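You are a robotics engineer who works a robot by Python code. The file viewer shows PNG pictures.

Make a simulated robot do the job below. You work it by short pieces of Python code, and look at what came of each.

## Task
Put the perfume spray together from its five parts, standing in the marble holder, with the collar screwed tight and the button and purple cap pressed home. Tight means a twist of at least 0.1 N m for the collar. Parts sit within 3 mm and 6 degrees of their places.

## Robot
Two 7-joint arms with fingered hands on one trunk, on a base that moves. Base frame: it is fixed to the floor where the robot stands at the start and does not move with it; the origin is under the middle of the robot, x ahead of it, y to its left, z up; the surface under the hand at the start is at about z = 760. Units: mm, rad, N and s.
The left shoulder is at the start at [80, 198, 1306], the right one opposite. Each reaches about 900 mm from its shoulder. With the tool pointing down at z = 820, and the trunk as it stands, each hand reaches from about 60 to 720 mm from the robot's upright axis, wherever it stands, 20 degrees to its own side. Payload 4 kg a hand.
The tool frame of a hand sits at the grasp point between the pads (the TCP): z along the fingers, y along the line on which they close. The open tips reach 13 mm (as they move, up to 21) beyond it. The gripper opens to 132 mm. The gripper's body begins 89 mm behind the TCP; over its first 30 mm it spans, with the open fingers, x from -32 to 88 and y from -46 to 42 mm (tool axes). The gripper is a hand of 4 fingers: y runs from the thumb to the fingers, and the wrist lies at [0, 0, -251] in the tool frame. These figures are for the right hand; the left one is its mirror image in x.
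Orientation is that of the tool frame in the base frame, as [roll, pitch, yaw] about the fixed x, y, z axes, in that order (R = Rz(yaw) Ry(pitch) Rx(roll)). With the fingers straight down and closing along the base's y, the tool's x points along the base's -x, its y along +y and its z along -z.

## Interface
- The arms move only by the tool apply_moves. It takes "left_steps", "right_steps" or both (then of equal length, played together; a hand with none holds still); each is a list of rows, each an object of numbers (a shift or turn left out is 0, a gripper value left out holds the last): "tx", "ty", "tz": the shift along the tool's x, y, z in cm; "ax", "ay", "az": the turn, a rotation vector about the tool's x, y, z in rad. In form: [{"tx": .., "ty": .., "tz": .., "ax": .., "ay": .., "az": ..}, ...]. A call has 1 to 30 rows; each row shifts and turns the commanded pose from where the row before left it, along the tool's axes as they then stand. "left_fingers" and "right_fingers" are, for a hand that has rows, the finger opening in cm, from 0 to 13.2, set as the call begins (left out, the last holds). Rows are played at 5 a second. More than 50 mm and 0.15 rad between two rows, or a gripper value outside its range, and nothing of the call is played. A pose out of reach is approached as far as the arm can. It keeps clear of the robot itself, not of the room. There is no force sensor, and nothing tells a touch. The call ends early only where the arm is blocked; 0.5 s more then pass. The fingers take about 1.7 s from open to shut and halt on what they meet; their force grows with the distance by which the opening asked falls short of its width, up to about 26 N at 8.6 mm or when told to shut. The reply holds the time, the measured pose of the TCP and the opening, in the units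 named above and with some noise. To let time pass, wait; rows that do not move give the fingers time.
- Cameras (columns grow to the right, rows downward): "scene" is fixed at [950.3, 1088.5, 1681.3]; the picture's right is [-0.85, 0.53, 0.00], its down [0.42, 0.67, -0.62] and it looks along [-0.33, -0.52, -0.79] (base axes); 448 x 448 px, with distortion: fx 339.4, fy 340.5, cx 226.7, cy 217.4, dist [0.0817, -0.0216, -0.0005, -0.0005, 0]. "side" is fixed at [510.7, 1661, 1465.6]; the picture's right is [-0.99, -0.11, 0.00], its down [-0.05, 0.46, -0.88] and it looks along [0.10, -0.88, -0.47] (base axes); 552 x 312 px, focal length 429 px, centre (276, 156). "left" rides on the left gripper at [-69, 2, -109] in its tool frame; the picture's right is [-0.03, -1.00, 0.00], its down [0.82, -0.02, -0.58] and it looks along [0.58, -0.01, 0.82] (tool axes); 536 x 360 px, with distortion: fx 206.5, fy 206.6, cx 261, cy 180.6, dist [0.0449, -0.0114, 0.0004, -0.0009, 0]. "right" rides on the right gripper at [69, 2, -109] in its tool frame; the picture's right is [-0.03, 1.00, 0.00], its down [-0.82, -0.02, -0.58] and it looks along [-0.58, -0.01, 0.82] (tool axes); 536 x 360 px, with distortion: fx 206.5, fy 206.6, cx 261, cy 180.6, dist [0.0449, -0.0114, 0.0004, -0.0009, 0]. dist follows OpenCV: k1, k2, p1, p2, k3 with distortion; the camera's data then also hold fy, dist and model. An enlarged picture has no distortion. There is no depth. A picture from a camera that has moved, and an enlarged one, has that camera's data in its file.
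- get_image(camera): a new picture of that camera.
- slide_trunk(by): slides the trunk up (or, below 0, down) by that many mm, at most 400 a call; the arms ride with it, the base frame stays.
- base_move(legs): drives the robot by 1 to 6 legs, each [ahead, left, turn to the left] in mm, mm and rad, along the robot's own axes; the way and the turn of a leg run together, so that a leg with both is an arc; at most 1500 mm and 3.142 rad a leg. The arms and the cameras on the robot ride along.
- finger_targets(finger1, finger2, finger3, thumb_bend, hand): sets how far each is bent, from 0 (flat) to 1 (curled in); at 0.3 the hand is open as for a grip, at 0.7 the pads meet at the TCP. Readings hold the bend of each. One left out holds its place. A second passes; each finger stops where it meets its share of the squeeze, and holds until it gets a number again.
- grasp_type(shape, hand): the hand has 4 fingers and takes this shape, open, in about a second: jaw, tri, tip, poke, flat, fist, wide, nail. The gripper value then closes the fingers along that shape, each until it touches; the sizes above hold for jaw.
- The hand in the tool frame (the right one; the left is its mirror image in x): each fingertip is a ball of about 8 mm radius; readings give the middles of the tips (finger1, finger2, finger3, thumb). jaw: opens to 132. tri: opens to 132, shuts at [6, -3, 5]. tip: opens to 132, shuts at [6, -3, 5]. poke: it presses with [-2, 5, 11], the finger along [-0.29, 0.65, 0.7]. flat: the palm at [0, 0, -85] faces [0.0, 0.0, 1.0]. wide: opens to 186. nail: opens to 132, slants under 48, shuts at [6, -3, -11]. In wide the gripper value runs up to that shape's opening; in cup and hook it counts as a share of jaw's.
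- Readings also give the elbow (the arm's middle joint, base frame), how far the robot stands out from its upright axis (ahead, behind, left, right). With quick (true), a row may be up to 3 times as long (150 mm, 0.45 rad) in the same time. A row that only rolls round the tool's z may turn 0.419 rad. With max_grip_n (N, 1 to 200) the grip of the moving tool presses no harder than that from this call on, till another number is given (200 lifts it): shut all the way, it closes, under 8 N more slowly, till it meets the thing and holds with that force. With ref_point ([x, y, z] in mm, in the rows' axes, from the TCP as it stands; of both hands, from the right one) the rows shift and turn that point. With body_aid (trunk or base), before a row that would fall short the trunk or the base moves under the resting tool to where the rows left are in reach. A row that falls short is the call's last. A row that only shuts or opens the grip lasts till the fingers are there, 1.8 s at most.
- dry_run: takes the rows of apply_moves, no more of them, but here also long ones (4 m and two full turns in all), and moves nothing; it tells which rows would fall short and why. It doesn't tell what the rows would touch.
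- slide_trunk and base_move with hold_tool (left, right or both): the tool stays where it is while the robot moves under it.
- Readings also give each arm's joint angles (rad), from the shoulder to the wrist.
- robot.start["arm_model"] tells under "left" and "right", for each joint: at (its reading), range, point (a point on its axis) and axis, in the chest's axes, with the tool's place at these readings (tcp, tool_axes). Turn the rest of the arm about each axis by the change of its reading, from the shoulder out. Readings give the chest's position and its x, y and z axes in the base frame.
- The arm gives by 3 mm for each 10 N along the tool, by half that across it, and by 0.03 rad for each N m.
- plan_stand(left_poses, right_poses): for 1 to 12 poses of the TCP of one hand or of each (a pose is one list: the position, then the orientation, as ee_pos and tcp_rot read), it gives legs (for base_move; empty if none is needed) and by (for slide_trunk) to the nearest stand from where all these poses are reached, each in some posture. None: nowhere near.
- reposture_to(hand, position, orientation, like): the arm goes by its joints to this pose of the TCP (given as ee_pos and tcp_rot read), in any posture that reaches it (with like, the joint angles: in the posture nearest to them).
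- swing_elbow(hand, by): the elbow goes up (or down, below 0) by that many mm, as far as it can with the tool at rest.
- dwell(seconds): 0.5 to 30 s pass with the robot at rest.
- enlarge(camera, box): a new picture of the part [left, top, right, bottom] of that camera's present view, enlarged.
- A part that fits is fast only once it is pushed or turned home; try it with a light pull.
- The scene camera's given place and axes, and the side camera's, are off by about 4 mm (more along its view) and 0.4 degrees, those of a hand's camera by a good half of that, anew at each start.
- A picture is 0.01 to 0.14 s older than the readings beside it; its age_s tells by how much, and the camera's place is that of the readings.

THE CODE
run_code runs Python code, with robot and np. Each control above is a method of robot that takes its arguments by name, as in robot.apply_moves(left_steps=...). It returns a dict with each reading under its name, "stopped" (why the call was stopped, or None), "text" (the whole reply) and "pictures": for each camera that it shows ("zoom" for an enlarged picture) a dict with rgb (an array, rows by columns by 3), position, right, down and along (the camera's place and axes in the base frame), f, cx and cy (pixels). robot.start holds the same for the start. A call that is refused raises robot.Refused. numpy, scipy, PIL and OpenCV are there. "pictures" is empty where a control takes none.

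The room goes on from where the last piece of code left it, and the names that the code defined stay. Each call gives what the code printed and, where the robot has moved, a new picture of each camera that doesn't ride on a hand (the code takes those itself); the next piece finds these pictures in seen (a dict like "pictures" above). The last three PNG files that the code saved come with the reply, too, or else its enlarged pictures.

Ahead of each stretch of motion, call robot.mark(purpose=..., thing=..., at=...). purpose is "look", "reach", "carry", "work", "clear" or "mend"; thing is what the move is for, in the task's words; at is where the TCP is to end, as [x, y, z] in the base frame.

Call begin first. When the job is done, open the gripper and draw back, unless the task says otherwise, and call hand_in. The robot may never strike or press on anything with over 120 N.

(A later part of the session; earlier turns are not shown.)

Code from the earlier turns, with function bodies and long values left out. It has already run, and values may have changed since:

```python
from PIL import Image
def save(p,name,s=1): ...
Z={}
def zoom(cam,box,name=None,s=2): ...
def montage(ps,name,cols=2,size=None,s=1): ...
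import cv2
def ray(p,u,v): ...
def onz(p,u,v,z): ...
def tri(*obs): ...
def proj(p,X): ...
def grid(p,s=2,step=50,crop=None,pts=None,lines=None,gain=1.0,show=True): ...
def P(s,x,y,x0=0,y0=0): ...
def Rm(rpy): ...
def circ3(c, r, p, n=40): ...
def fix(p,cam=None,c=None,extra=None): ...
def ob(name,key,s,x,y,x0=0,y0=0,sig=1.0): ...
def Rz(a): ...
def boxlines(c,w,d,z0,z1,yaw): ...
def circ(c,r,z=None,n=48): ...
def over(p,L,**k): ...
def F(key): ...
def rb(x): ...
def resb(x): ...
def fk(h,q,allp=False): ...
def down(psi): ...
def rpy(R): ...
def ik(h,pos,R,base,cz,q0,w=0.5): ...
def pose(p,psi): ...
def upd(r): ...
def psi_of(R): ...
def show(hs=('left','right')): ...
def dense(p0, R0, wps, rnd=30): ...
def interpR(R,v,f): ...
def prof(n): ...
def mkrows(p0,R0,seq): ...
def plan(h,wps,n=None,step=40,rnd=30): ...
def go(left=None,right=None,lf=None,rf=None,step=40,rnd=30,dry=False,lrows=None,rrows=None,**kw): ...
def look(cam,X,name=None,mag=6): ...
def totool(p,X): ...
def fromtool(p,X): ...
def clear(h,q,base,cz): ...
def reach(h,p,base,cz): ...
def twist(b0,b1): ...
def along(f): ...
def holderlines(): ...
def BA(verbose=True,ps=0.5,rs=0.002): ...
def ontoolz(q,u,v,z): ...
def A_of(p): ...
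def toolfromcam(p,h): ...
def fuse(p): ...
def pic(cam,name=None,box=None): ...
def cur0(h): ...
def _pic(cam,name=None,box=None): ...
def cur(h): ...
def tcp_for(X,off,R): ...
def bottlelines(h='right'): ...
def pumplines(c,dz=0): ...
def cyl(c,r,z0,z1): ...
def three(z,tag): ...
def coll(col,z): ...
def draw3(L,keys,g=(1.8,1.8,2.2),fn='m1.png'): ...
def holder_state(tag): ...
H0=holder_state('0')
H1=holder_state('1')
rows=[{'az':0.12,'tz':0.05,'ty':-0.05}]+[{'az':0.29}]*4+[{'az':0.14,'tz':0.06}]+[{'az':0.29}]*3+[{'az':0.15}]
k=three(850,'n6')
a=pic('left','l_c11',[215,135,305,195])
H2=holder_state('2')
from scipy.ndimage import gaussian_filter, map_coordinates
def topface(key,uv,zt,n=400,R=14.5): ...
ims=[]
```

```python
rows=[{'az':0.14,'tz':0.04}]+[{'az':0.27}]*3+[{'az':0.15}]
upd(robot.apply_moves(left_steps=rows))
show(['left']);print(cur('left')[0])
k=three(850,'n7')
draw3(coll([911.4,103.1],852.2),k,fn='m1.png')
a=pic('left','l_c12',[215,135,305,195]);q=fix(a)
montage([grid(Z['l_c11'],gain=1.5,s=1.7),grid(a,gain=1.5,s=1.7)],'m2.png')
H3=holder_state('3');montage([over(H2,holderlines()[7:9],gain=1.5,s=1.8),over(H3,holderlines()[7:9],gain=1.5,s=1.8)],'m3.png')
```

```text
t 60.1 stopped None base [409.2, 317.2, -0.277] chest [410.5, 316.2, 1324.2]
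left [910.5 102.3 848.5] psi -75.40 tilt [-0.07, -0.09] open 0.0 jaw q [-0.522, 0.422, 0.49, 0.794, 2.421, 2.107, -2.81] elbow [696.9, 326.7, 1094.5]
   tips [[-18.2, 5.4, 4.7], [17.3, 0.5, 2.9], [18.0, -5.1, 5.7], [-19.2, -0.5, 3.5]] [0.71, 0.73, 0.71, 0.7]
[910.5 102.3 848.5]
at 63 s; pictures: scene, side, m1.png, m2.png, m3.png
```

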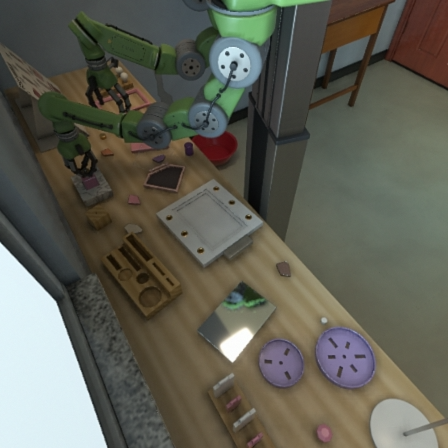

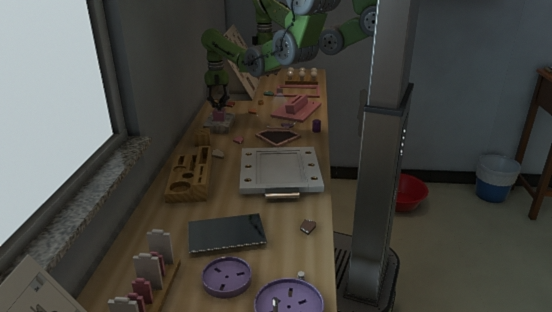

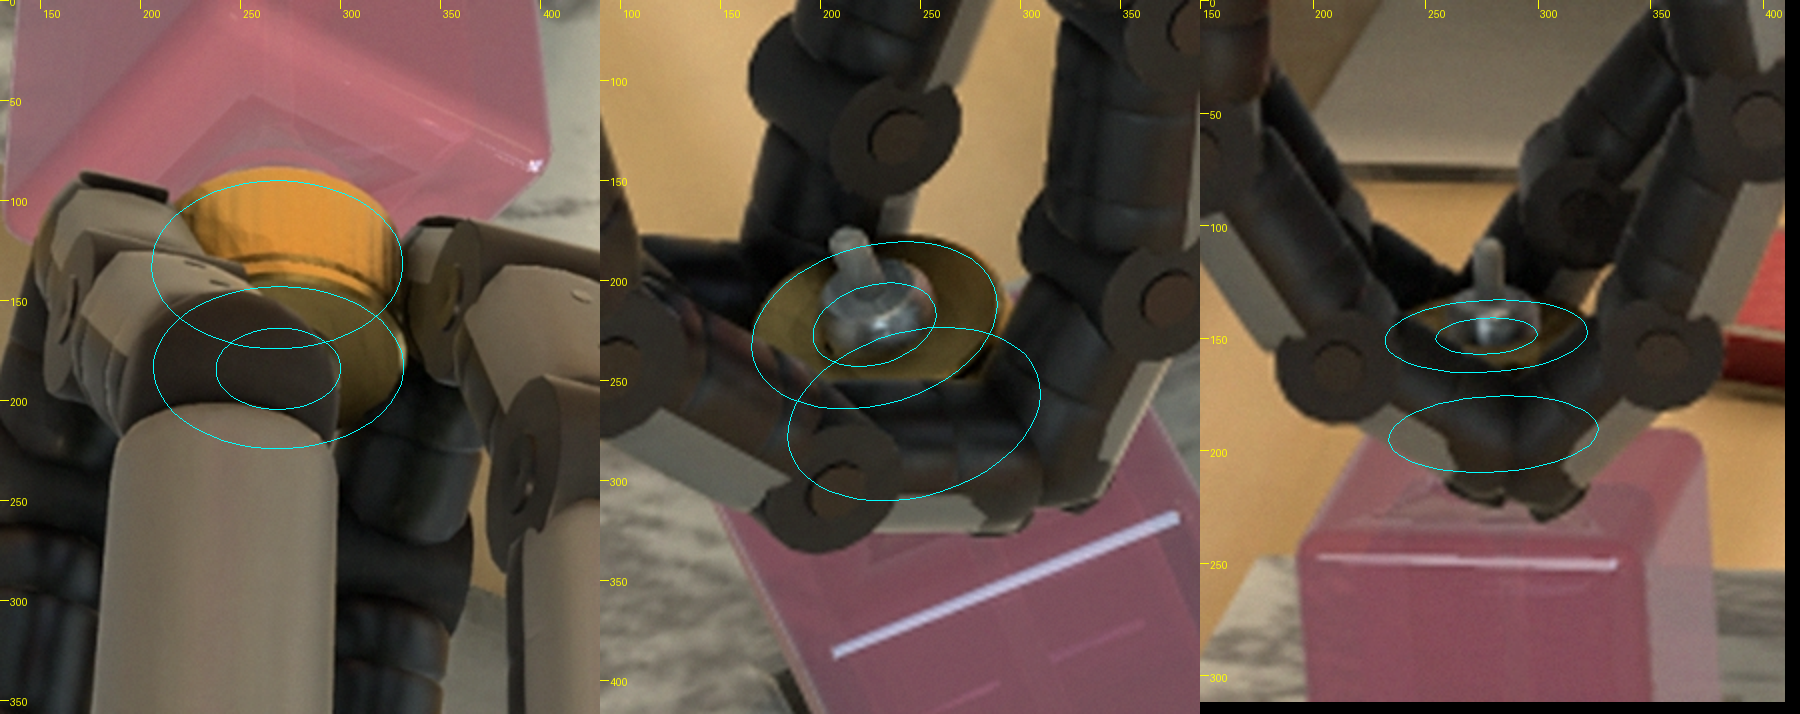

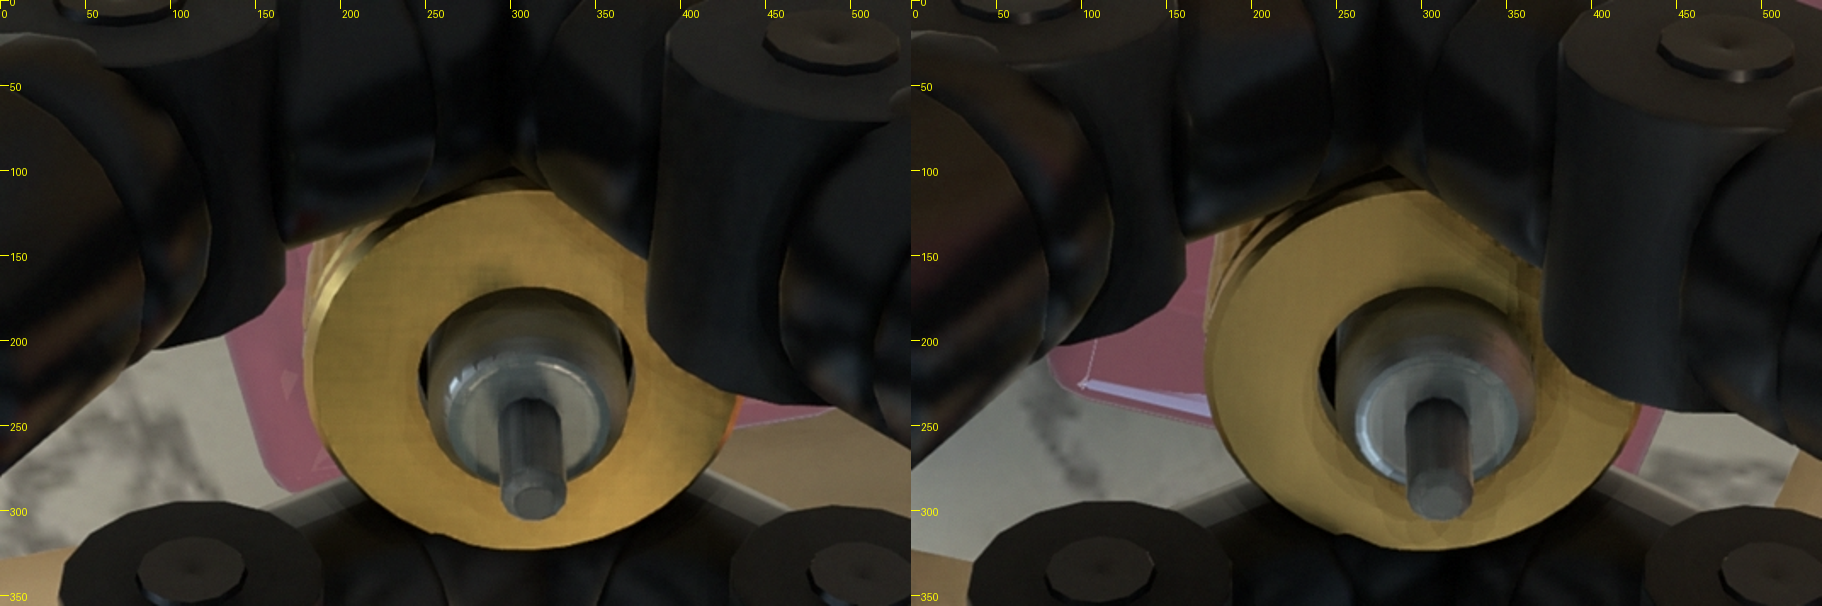

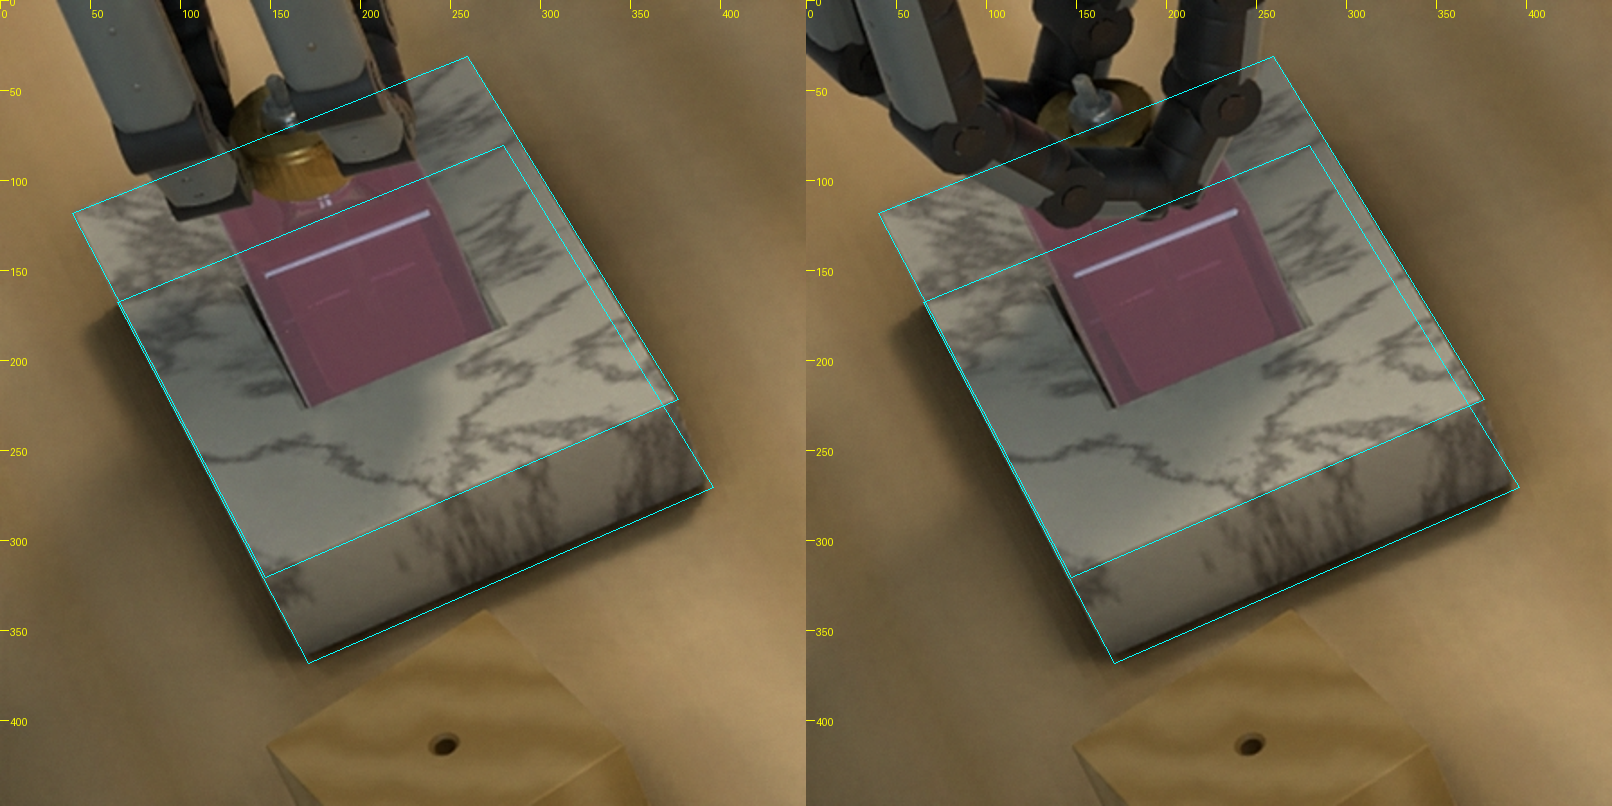

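```python
rows=[{'tx':0},{'tx':0},{'tz':-0.25,'az':-0.12}]+[{'az':-0.3}]+[{'az':-0.41}]*12+[{'az':-0.2}]
upd(robot.apply_moves(left_steps=rows,left_fingers=3.2))
show(['left']);print(cur('left')[0])
k=three(850,'n8')
draw3(coll([911.4,103.1],852.2),k,fn='m1.png')
a=pic('left','l_c13',[215,135,305,195]);q=fix(a)
over(a,coll([911.4,103.1],852.2),gain=1.5).save('m2.png')
```

```text
t 69.8 stopped None base [409.2, 317.2, -0.277] chest [410.7, 315.8, 1324.2]
left [911.  102.7 851.6] psi -117.84 tilt [0.12, 0.02] open 31.4 jaw q [-0.522, 0.59, 0.065, 1.134, 2.339, 2.238, 2.656] elbow [694.4, 325.2, 1072.5]
   tips [[-17.1, 23.4, 5.0], [17.8, 24.1, 4.5], [18.1, -24.5, 4.9], [-17.8, -23.9, 4.7]] [0.6, 0.6, 0.6, 0.61]
[911.  102.7 851.6]
at 70 s; pictures: scene, side, m1.png, m2.png
```

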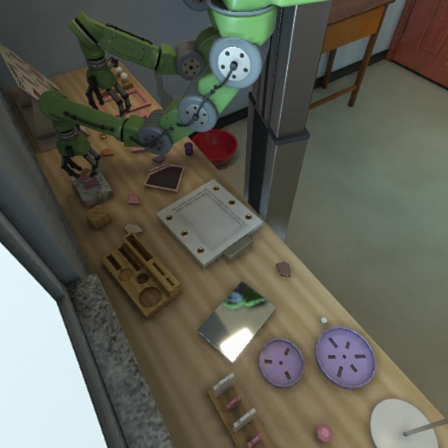

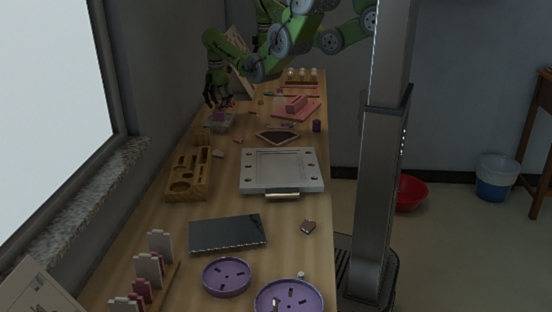

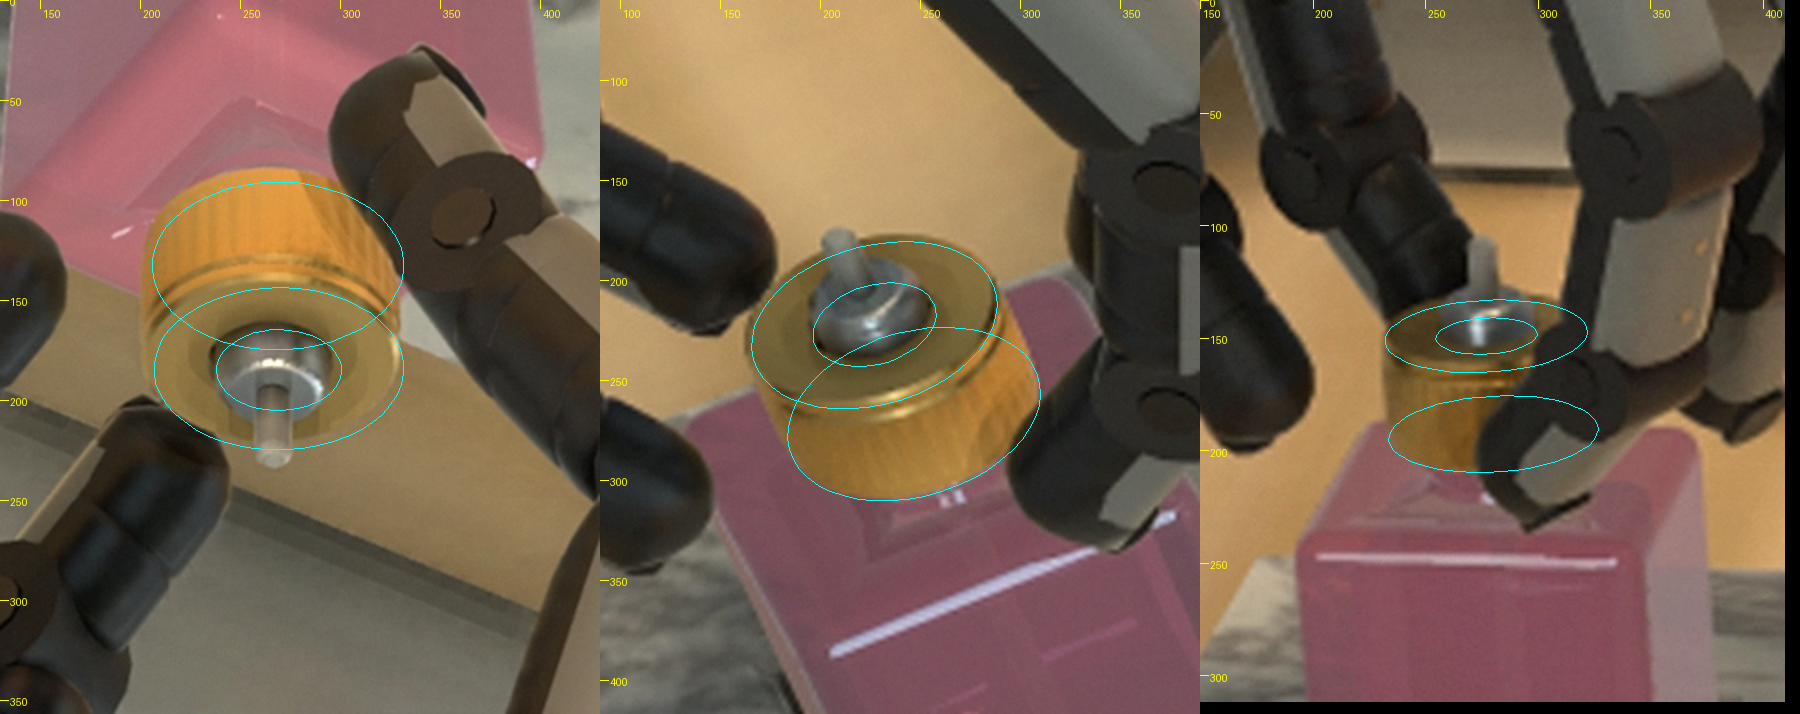

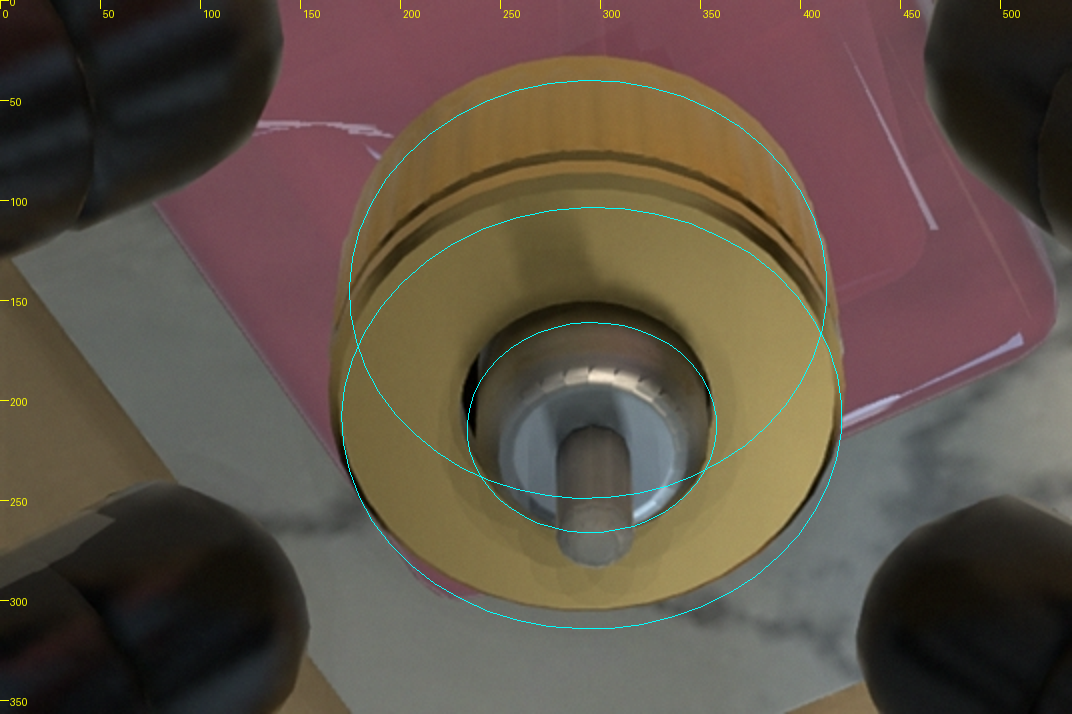

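```python
rows=[{'tx':-0.06,'tz':0.2}]+[{'tx':0}]*3+[{'az':0.14}]+[{'az':0.28}]*3+[{'az':0.14,'tz':0.06}]+[{'az':0.28}]*3+[{'az':0.14}]
upd(robot.apply_moves(left_steps=rows,left_fingers=0,max_grip_n=12))
show(['left']);print(cur('left')[0])
k=three(850,'n9')
draw3(coll([911.4,103.1],852.2),k,fn='m1.png')
a=pic('left','l_c14',[215,135,305,195]);q=fix(a)
grid(a,gain=1.5).save('m2.png')
H4=holder_state('4');montage([over(H3,holderlines()[7:9],gain=1.5,s=1.8),over(H4,holderlines()[7:9],gain=1.5,s=1.8)],'m3.png')
```

```text
t 72.8 stopped None base [409.2, 317.2, -0.277] chest [410.9, 315.8, 1324.2]
left [911.6 102.6 848.5] psi 121.70 tilt [0.05, 0.12] open 0.0 jaw q [-0.524, 0.52, 0.223, 1.019, 2.367, 2.196, 0.581] elbow [694.9, 326.5, 1077.6]
   tips [[-18.1, 4.2, 4.8], [18.1, 4.4, 4.5], [17.1, -5.4, 5.2], [-19.4, -1.1, 2.4]] [0.71, 0.71, 0.71, 0.7]
[911.6 102.6 848.5]
at 75 s; pictures: scene, side, m1.png, m2.png, m3.png
```

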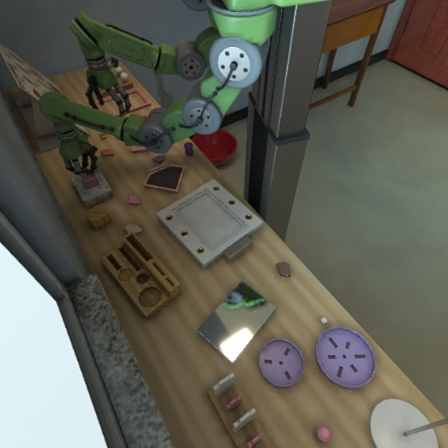

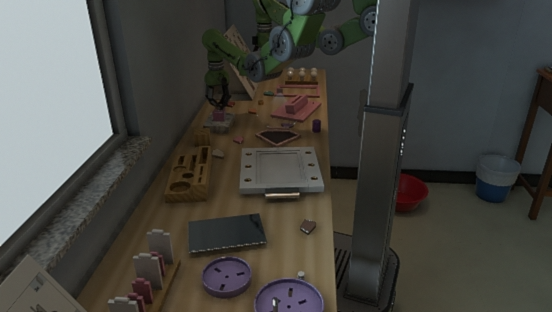

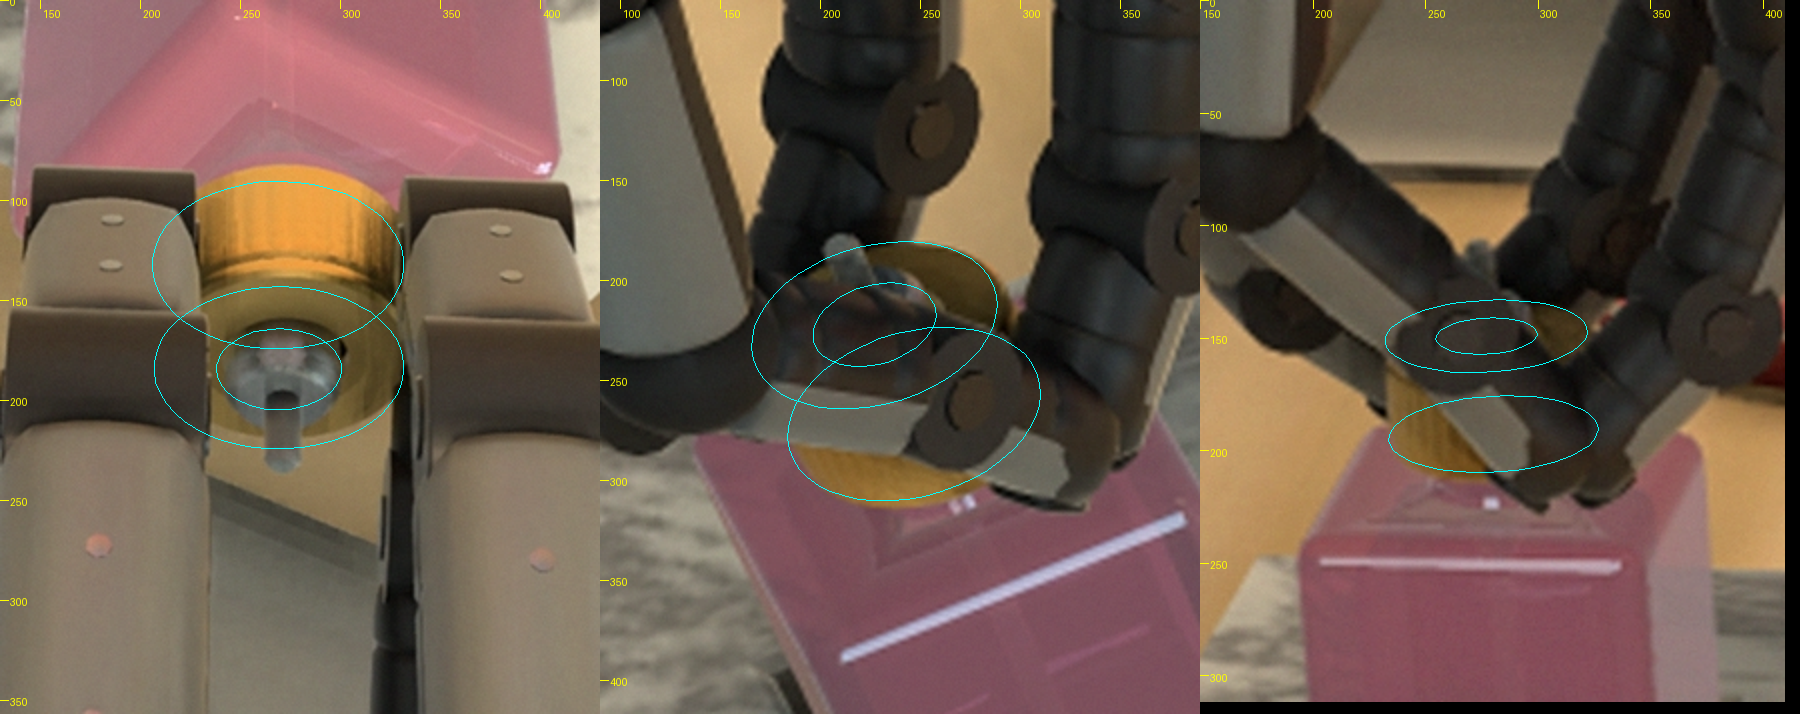

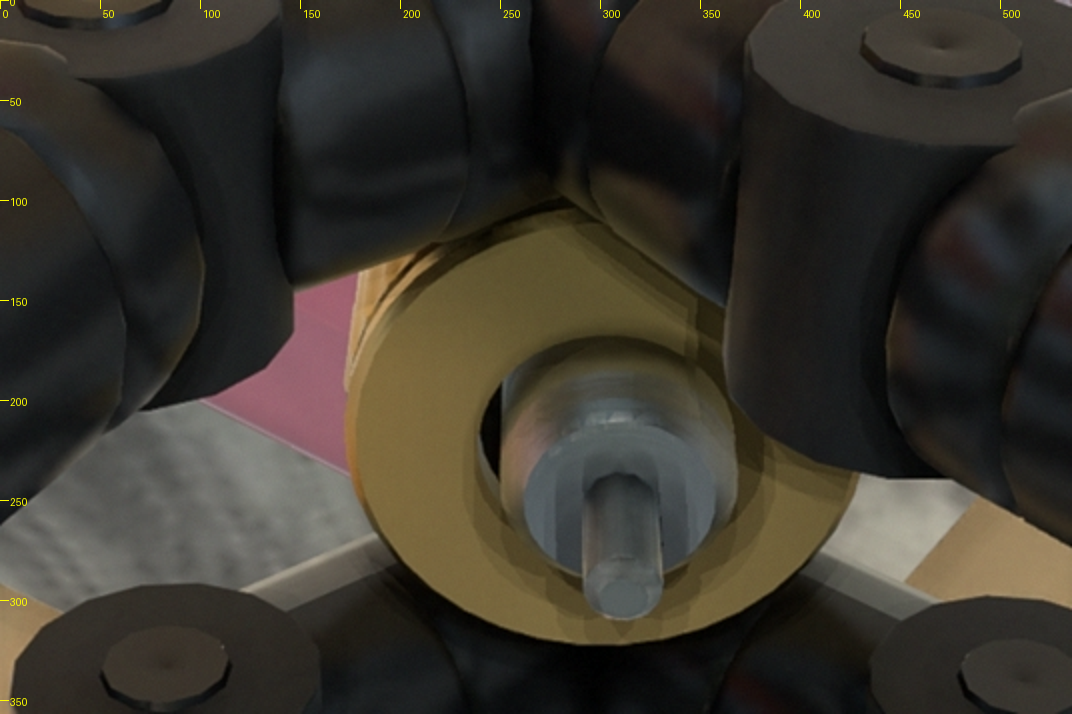

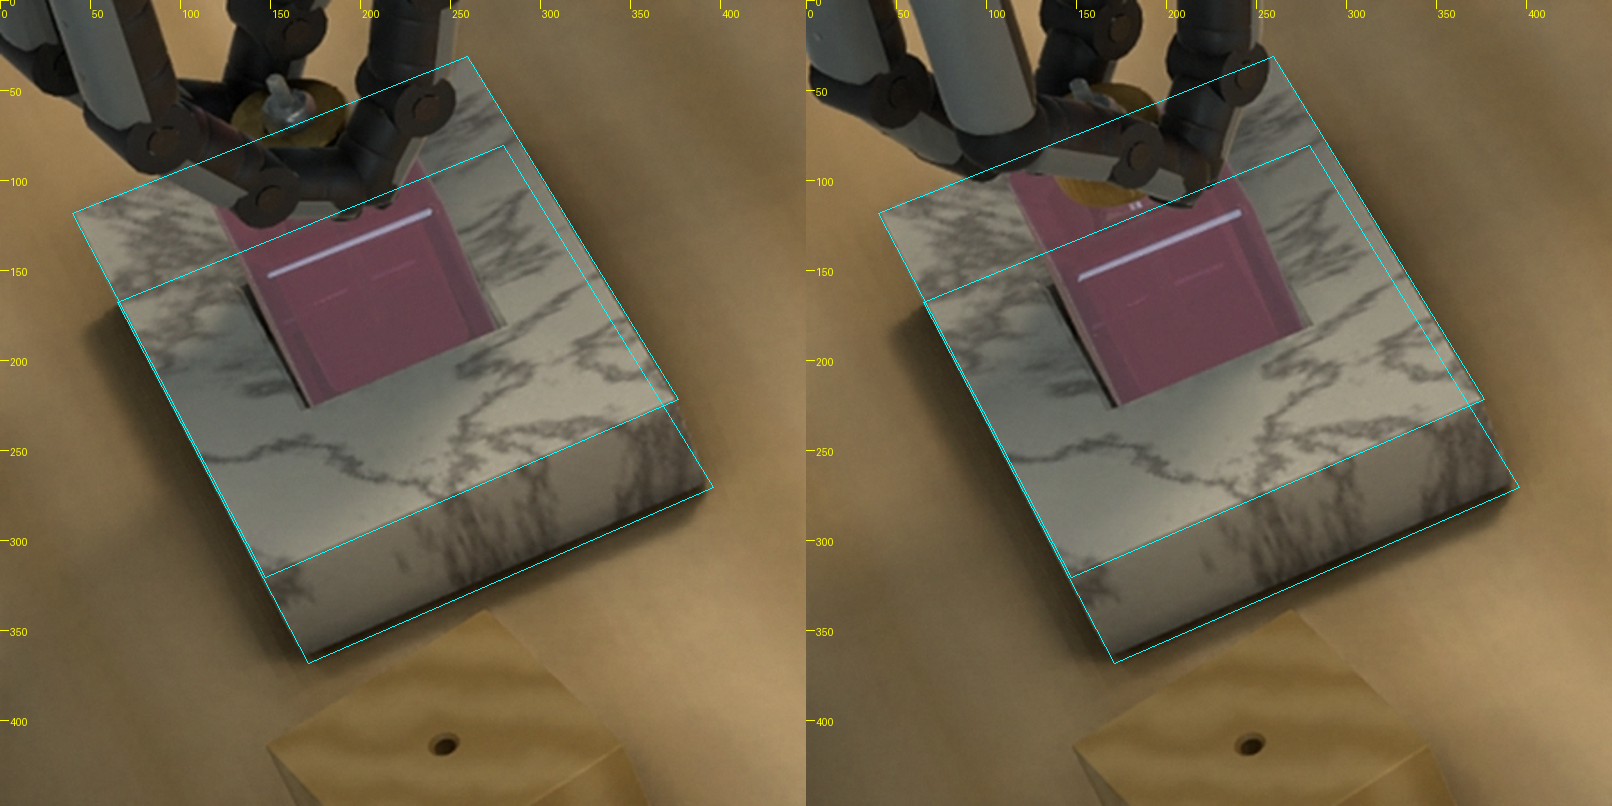

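```python
rows=[{'az':0.14,'tz':0.04}]+[{'az':0.29}]*5+[{'az':0.15}]
upd(robot.apply_moves(left_steps=rows))
show(['left']);print(cur('left')[0])
k=three(850,'n10')
draw3(coll([911.4,103.1],852.2),k,fn='m1.png')
a=pic('left','l_c15',[215,135,305,195]);q=fix(a)
grid(a,gain=1.5).save('m2.png')
H5=holder_state('5');montage([over(H4,holderlines()[7:9],gain=1.5,s=1.8),over(H5,holderlines()[7:9],gain=1.5,s=1.8)],'m3.png')
```

```text
t 79.6 stopped None base [409.3, 317.2, -0.277] chest [411.1, 315.3, 1321.0]
left [911.3 101.9 848.6] psi 22.04 tilt [0.15, 0.13] open 0.0 jaw q [-0.524, 0.464, 0.374, 0.906, 2.384, 2.164, -1.138] elbow [696.5, 326.5, 1085.5]
   tips [[-17.7, 5.8, 5.0], [18.1, 4.4, 4.5], [17.3, -5.4, 5.1], [-18.9, 0.6, 2.2]] [0.71, 0.71, 0.71, 0.7]
[911.3 101.9 848.6]
at 82 s; pictures: scene, side, m1.png, m2.png, m3.png
```

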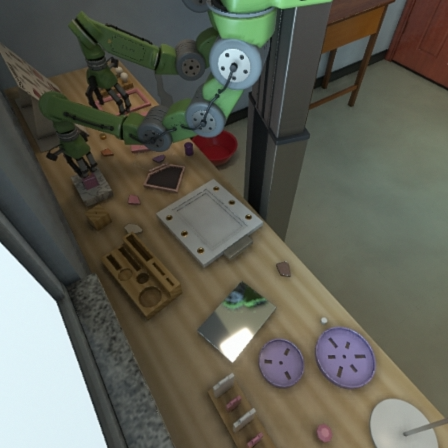

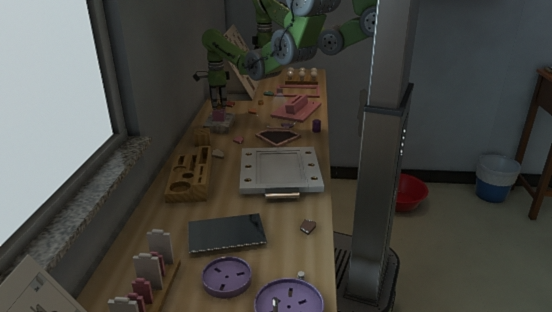

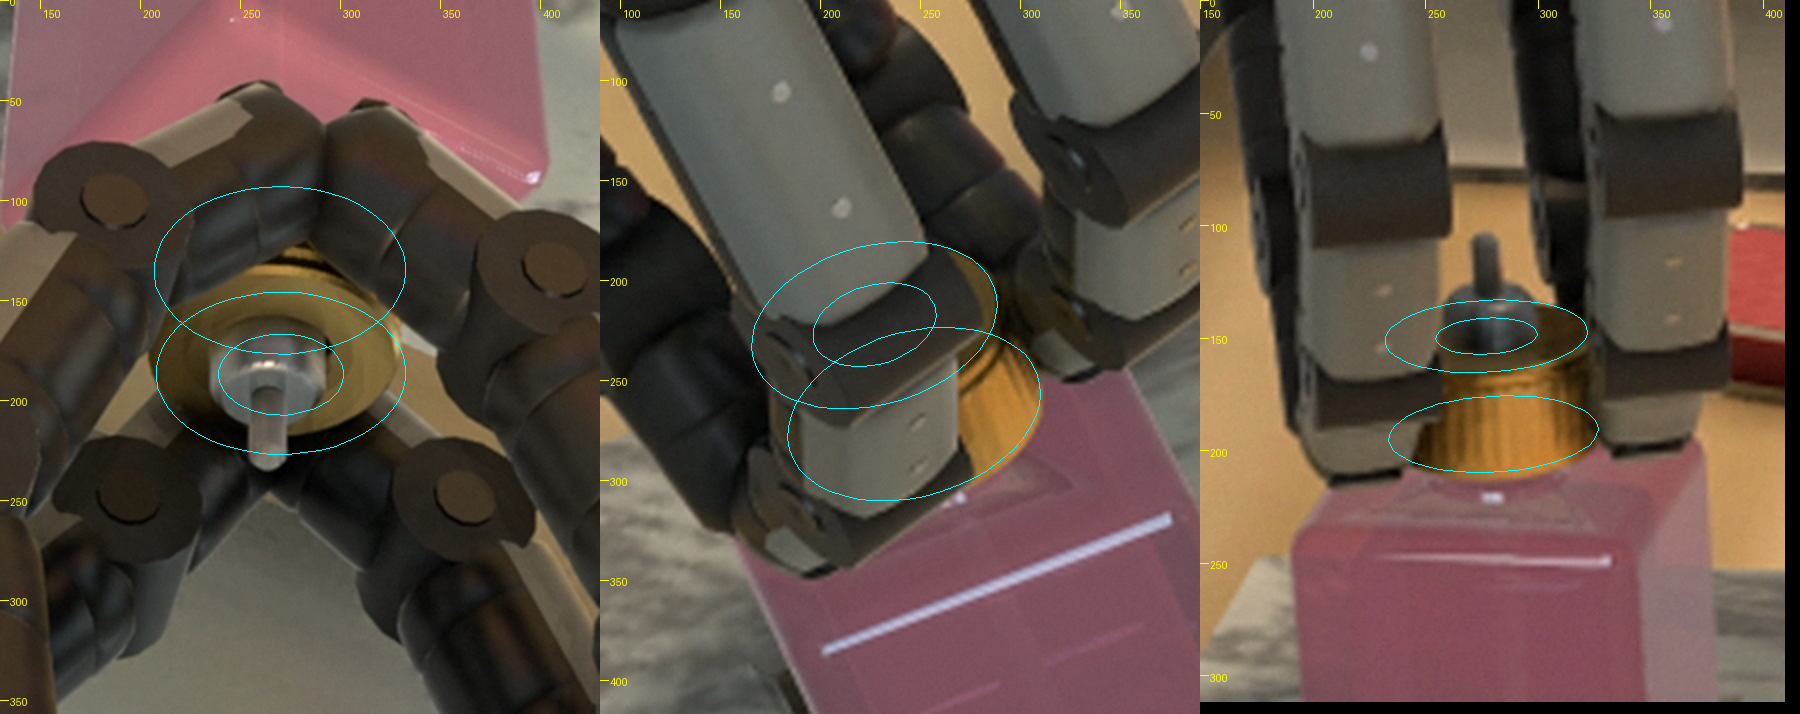

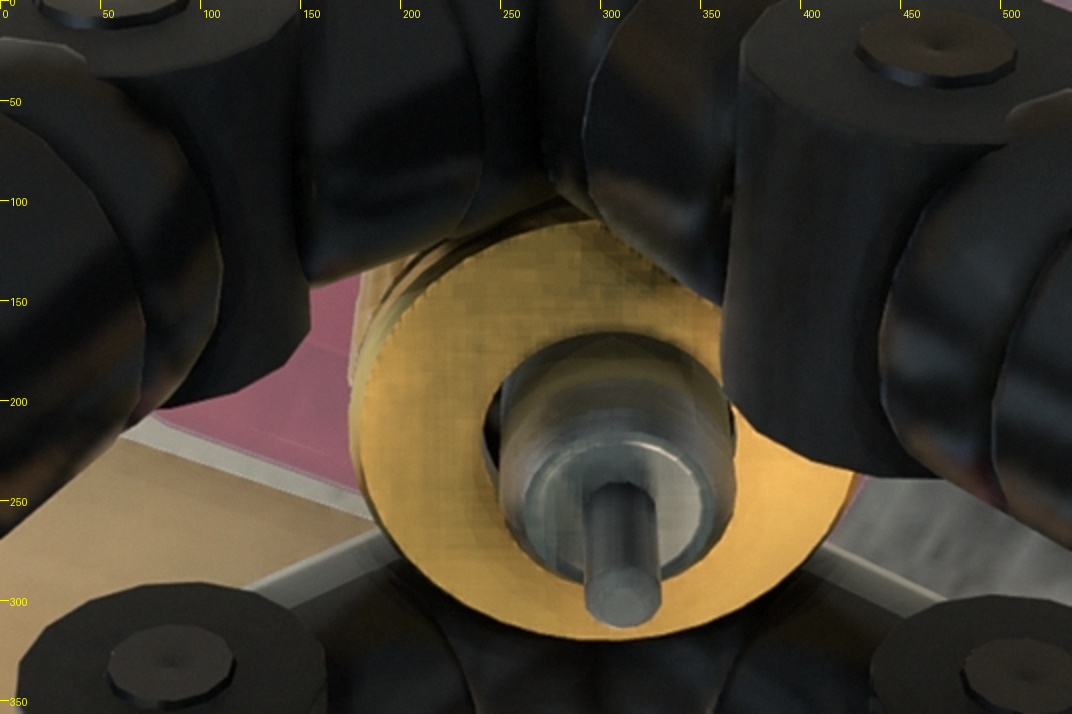

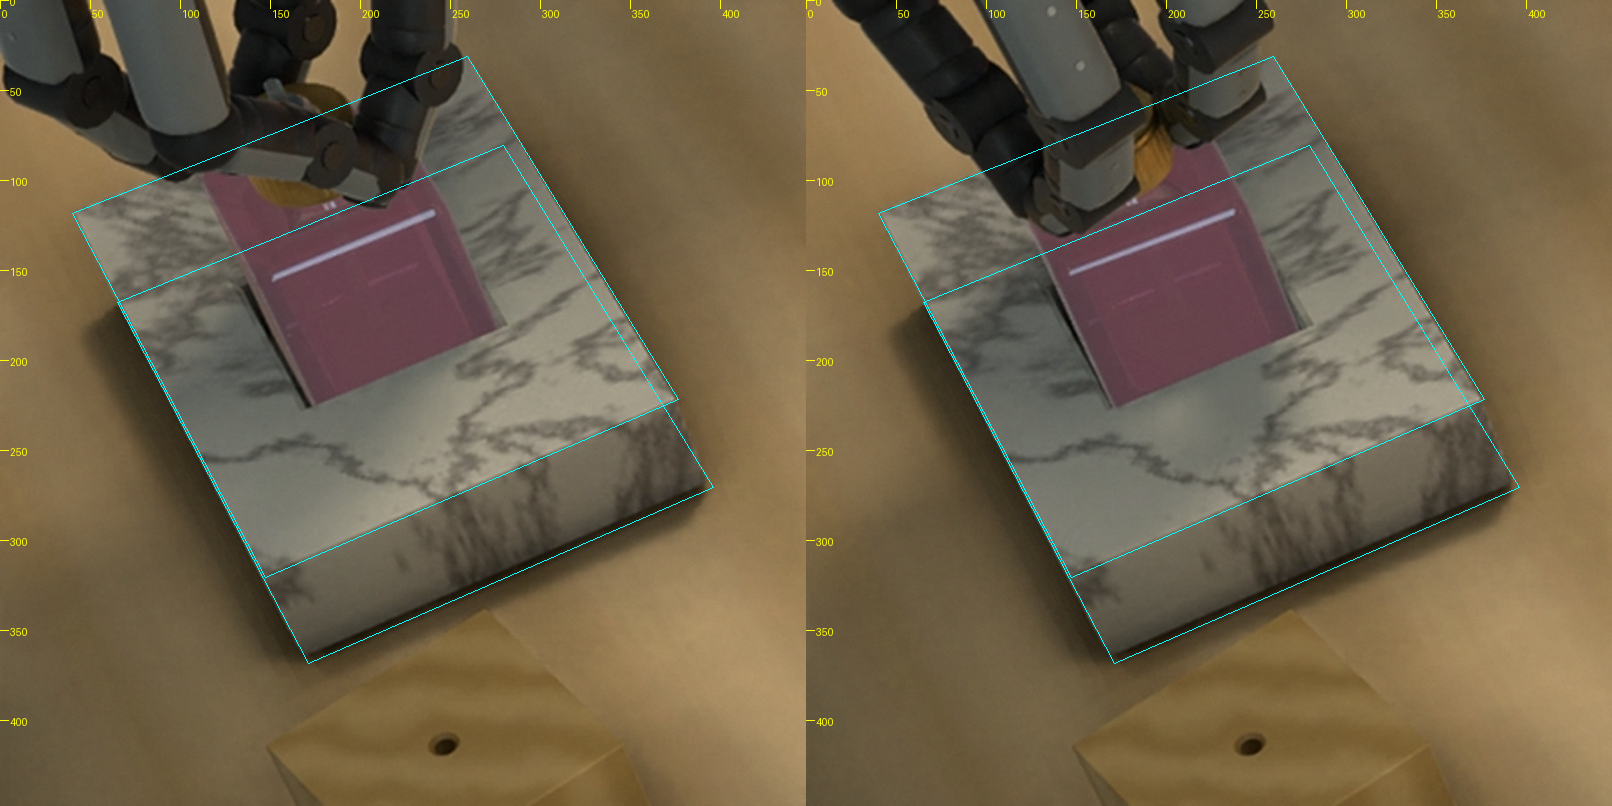

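```python
rows=[{'az':0.14,'tz':0.06}]+[{'az':0.28}]*2+[{'az':0.14,'tz':0.04}]+[{'az':0.28}]*3+[{'az':0.14}]
upd(robot.apply_moves(left_steps=rows))
show(['left']);print(cur('left')[0])
k=three(850,'n11')
draw3(coll([911.4,103.1],852.2),k,fn='m1.png')
a=pic('left','l_c16',[215,135,305,195]);q=fix(a)
grid(a,gain=1.5).save('m2.png')
H6=holder_state('6');montage([over(H5,holderlines()[7:9],gain=1.5,s=1.8),over(H6,holderlines()[7:9],gain=1.5,s=1.8)],'m3.png')
```

```text
t 86.4 stopped None base [409.2, 317.2, -0.277] chest [410.9, 315.5, 1321.1]
left [911.1 102.  847.2] psi -82.18 tilt [0.21, 0.2] open 0.0 jaw q [-0.525, 0.4, 0.564, 0.726, 2.429, 2.08, -2.909] elbow [694.2, 324.8, 1099.7]
   tips [[-17.8, 4.7, 4.6], [18.1, 4.4, 4.5], [17.9, -5.3, 4.1], [-19.4, -0.9, 4.6]] [0.71, 0.71, 0.71, 0.7]
[911.1 102.  847.2]
at 89 s; pictures: scene, side, m1.png, m2.png, m3.png
```

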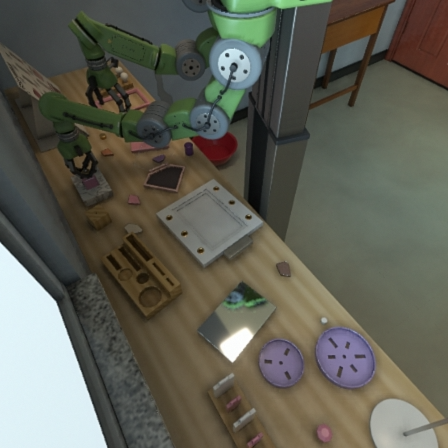

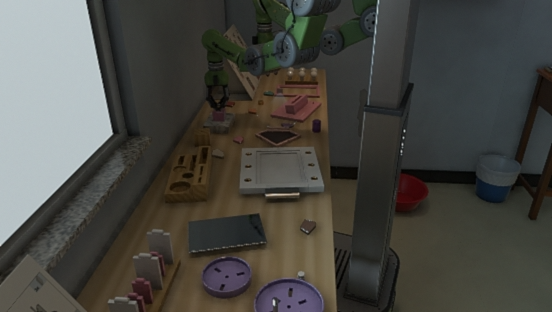

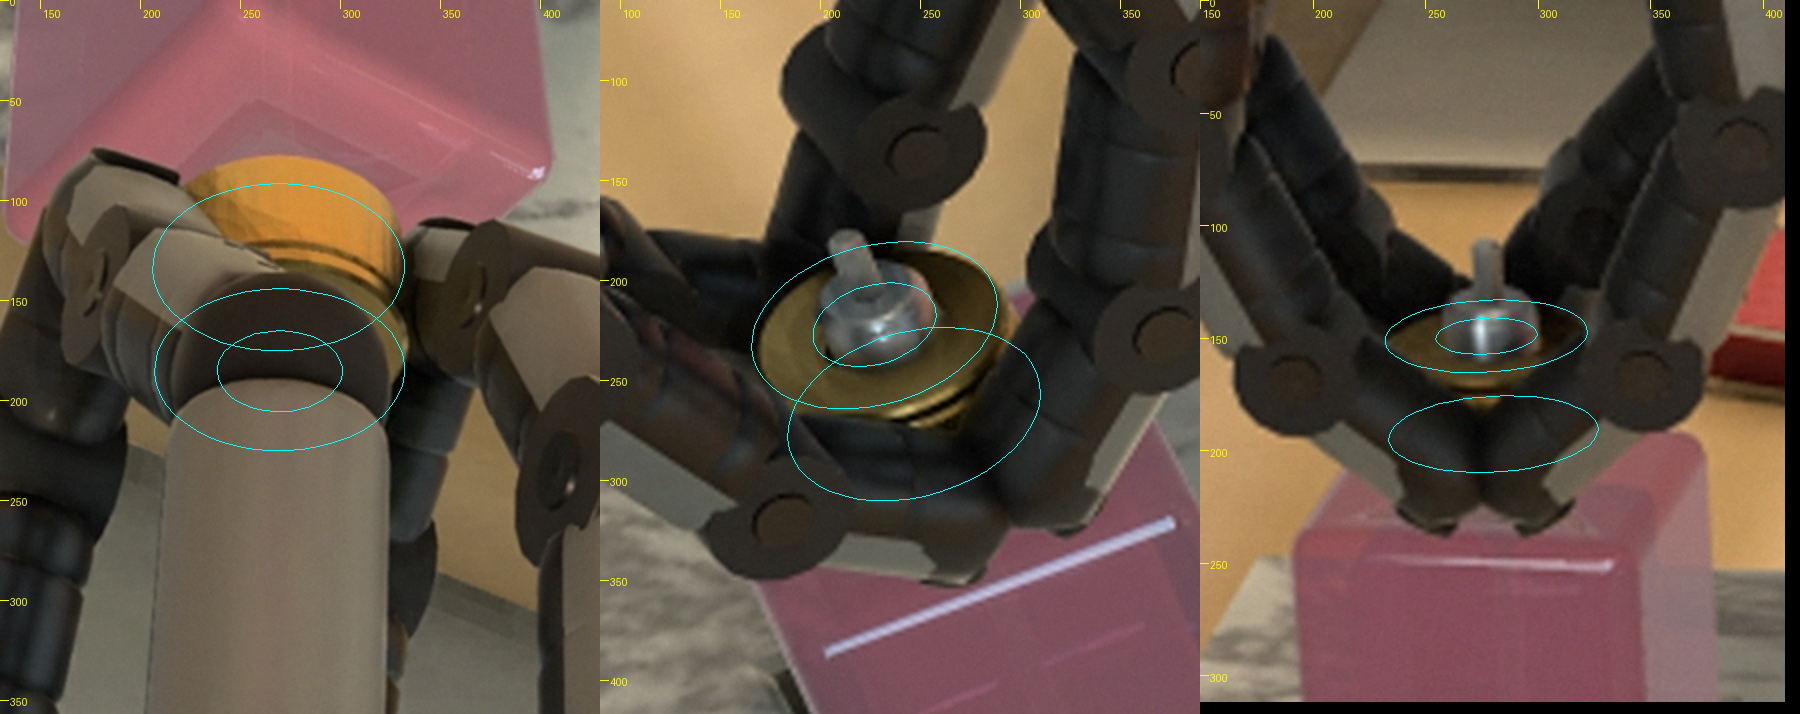

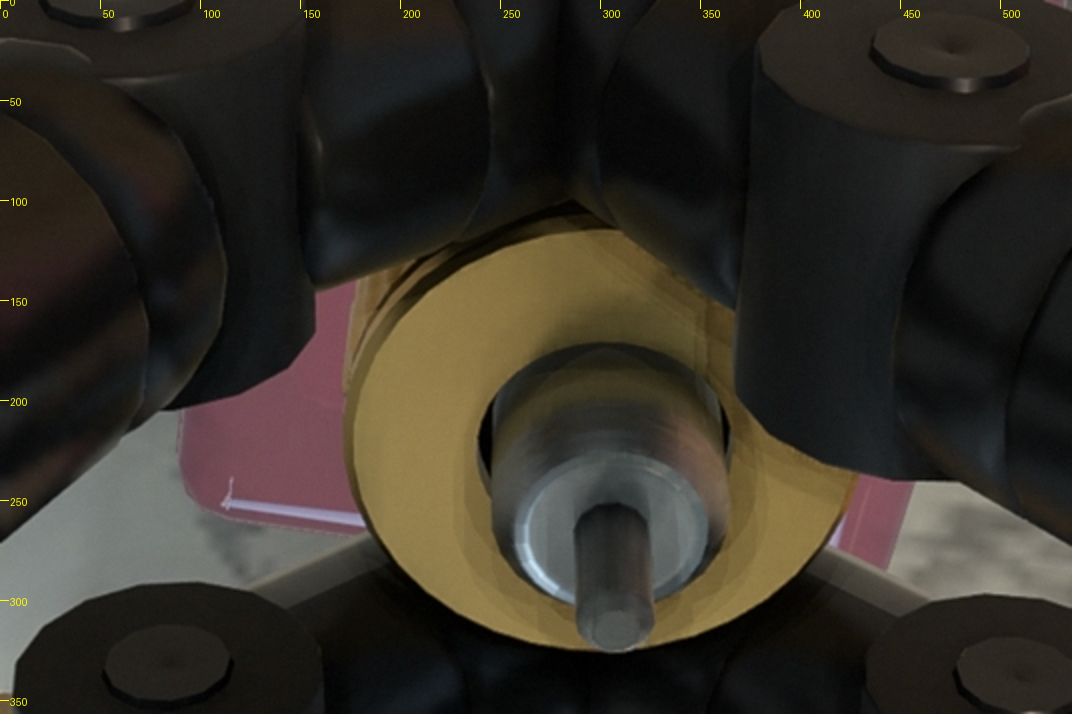

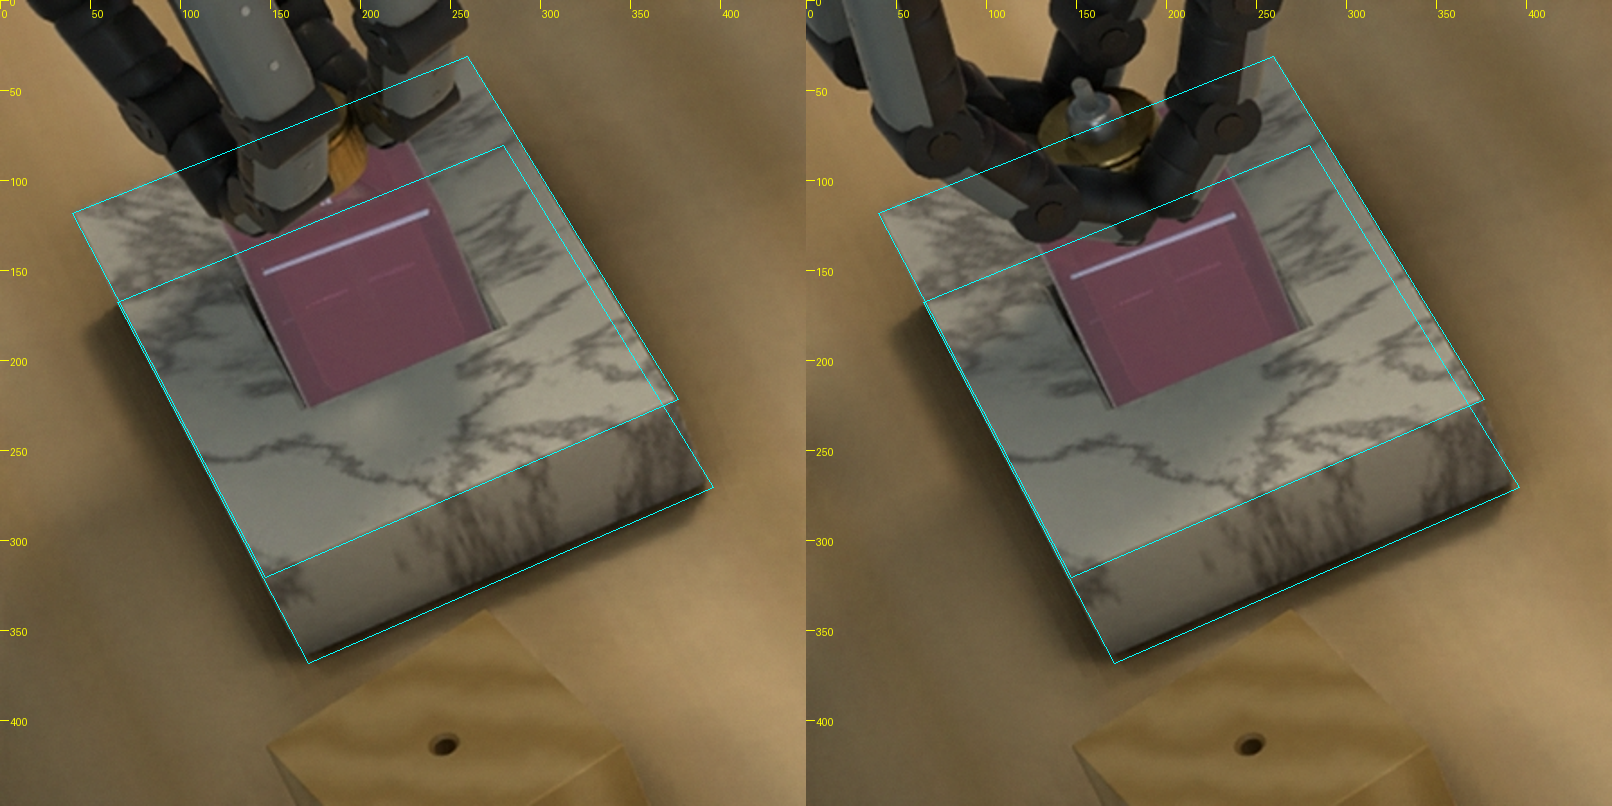

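```python
def feat_rot(pa,pb,verbose=True):
    # rotation of the hand about the vertical, from the table/holder texture seen in two pictures of the same box
    ga=cv2.cvtColor(pa['rgb'].astype(np.uint8),cv2.COLOR_RGB2GRAY);gb=cv2.cvtColor(pb['rgb'].astype(np.uint8),cv2.COLOR_RGB2GRAY)
    return ga,gb
pre=[pic('left',None,b) for b in ([60,10,200,104],[330,10,470,104],[190,30,330,124])]
pre_full=pic('left')
upd(robot.apply_moves(left_steps=[{'tx':0}]*2,left_fingers=3.2))
show(['left'])
post=[pic('left',None,b) for b in ([60,10,200,104],[330,10,470,104],[190,30,330,124])]
montage([grid(p,gain=1.5,s=1.1) for p in pre+post],'m1.png',cols=3)
k=three(850,'n12')
draw3(coll([911.4,103.1],850),k,fn='m2.png')
```

```text
t 92.8 stopped None base [409.2, 317.2, -0.277] chest [411.0, 315.2, 1321.0]
left [911.6 102.4 847.5] psi -81.96 tilt [0.14, 0.11] open 33.7 jaw q [-0.524, 0.398, 0.564, 0.728, 2.431, 2.082, -2.908] elbow [696.2, 324.0, 1100.0]
   tips [[-18.2, 23.5, 5.0], [17.5, 23.8, 4.7], [18.0, -23.7, 4.7], [-17.7, -24.2, 5.0]] [0.6, 0.6, 0.6, 0.6]
at 93 s; pictures: scene, side, m1.png, m2.png
```

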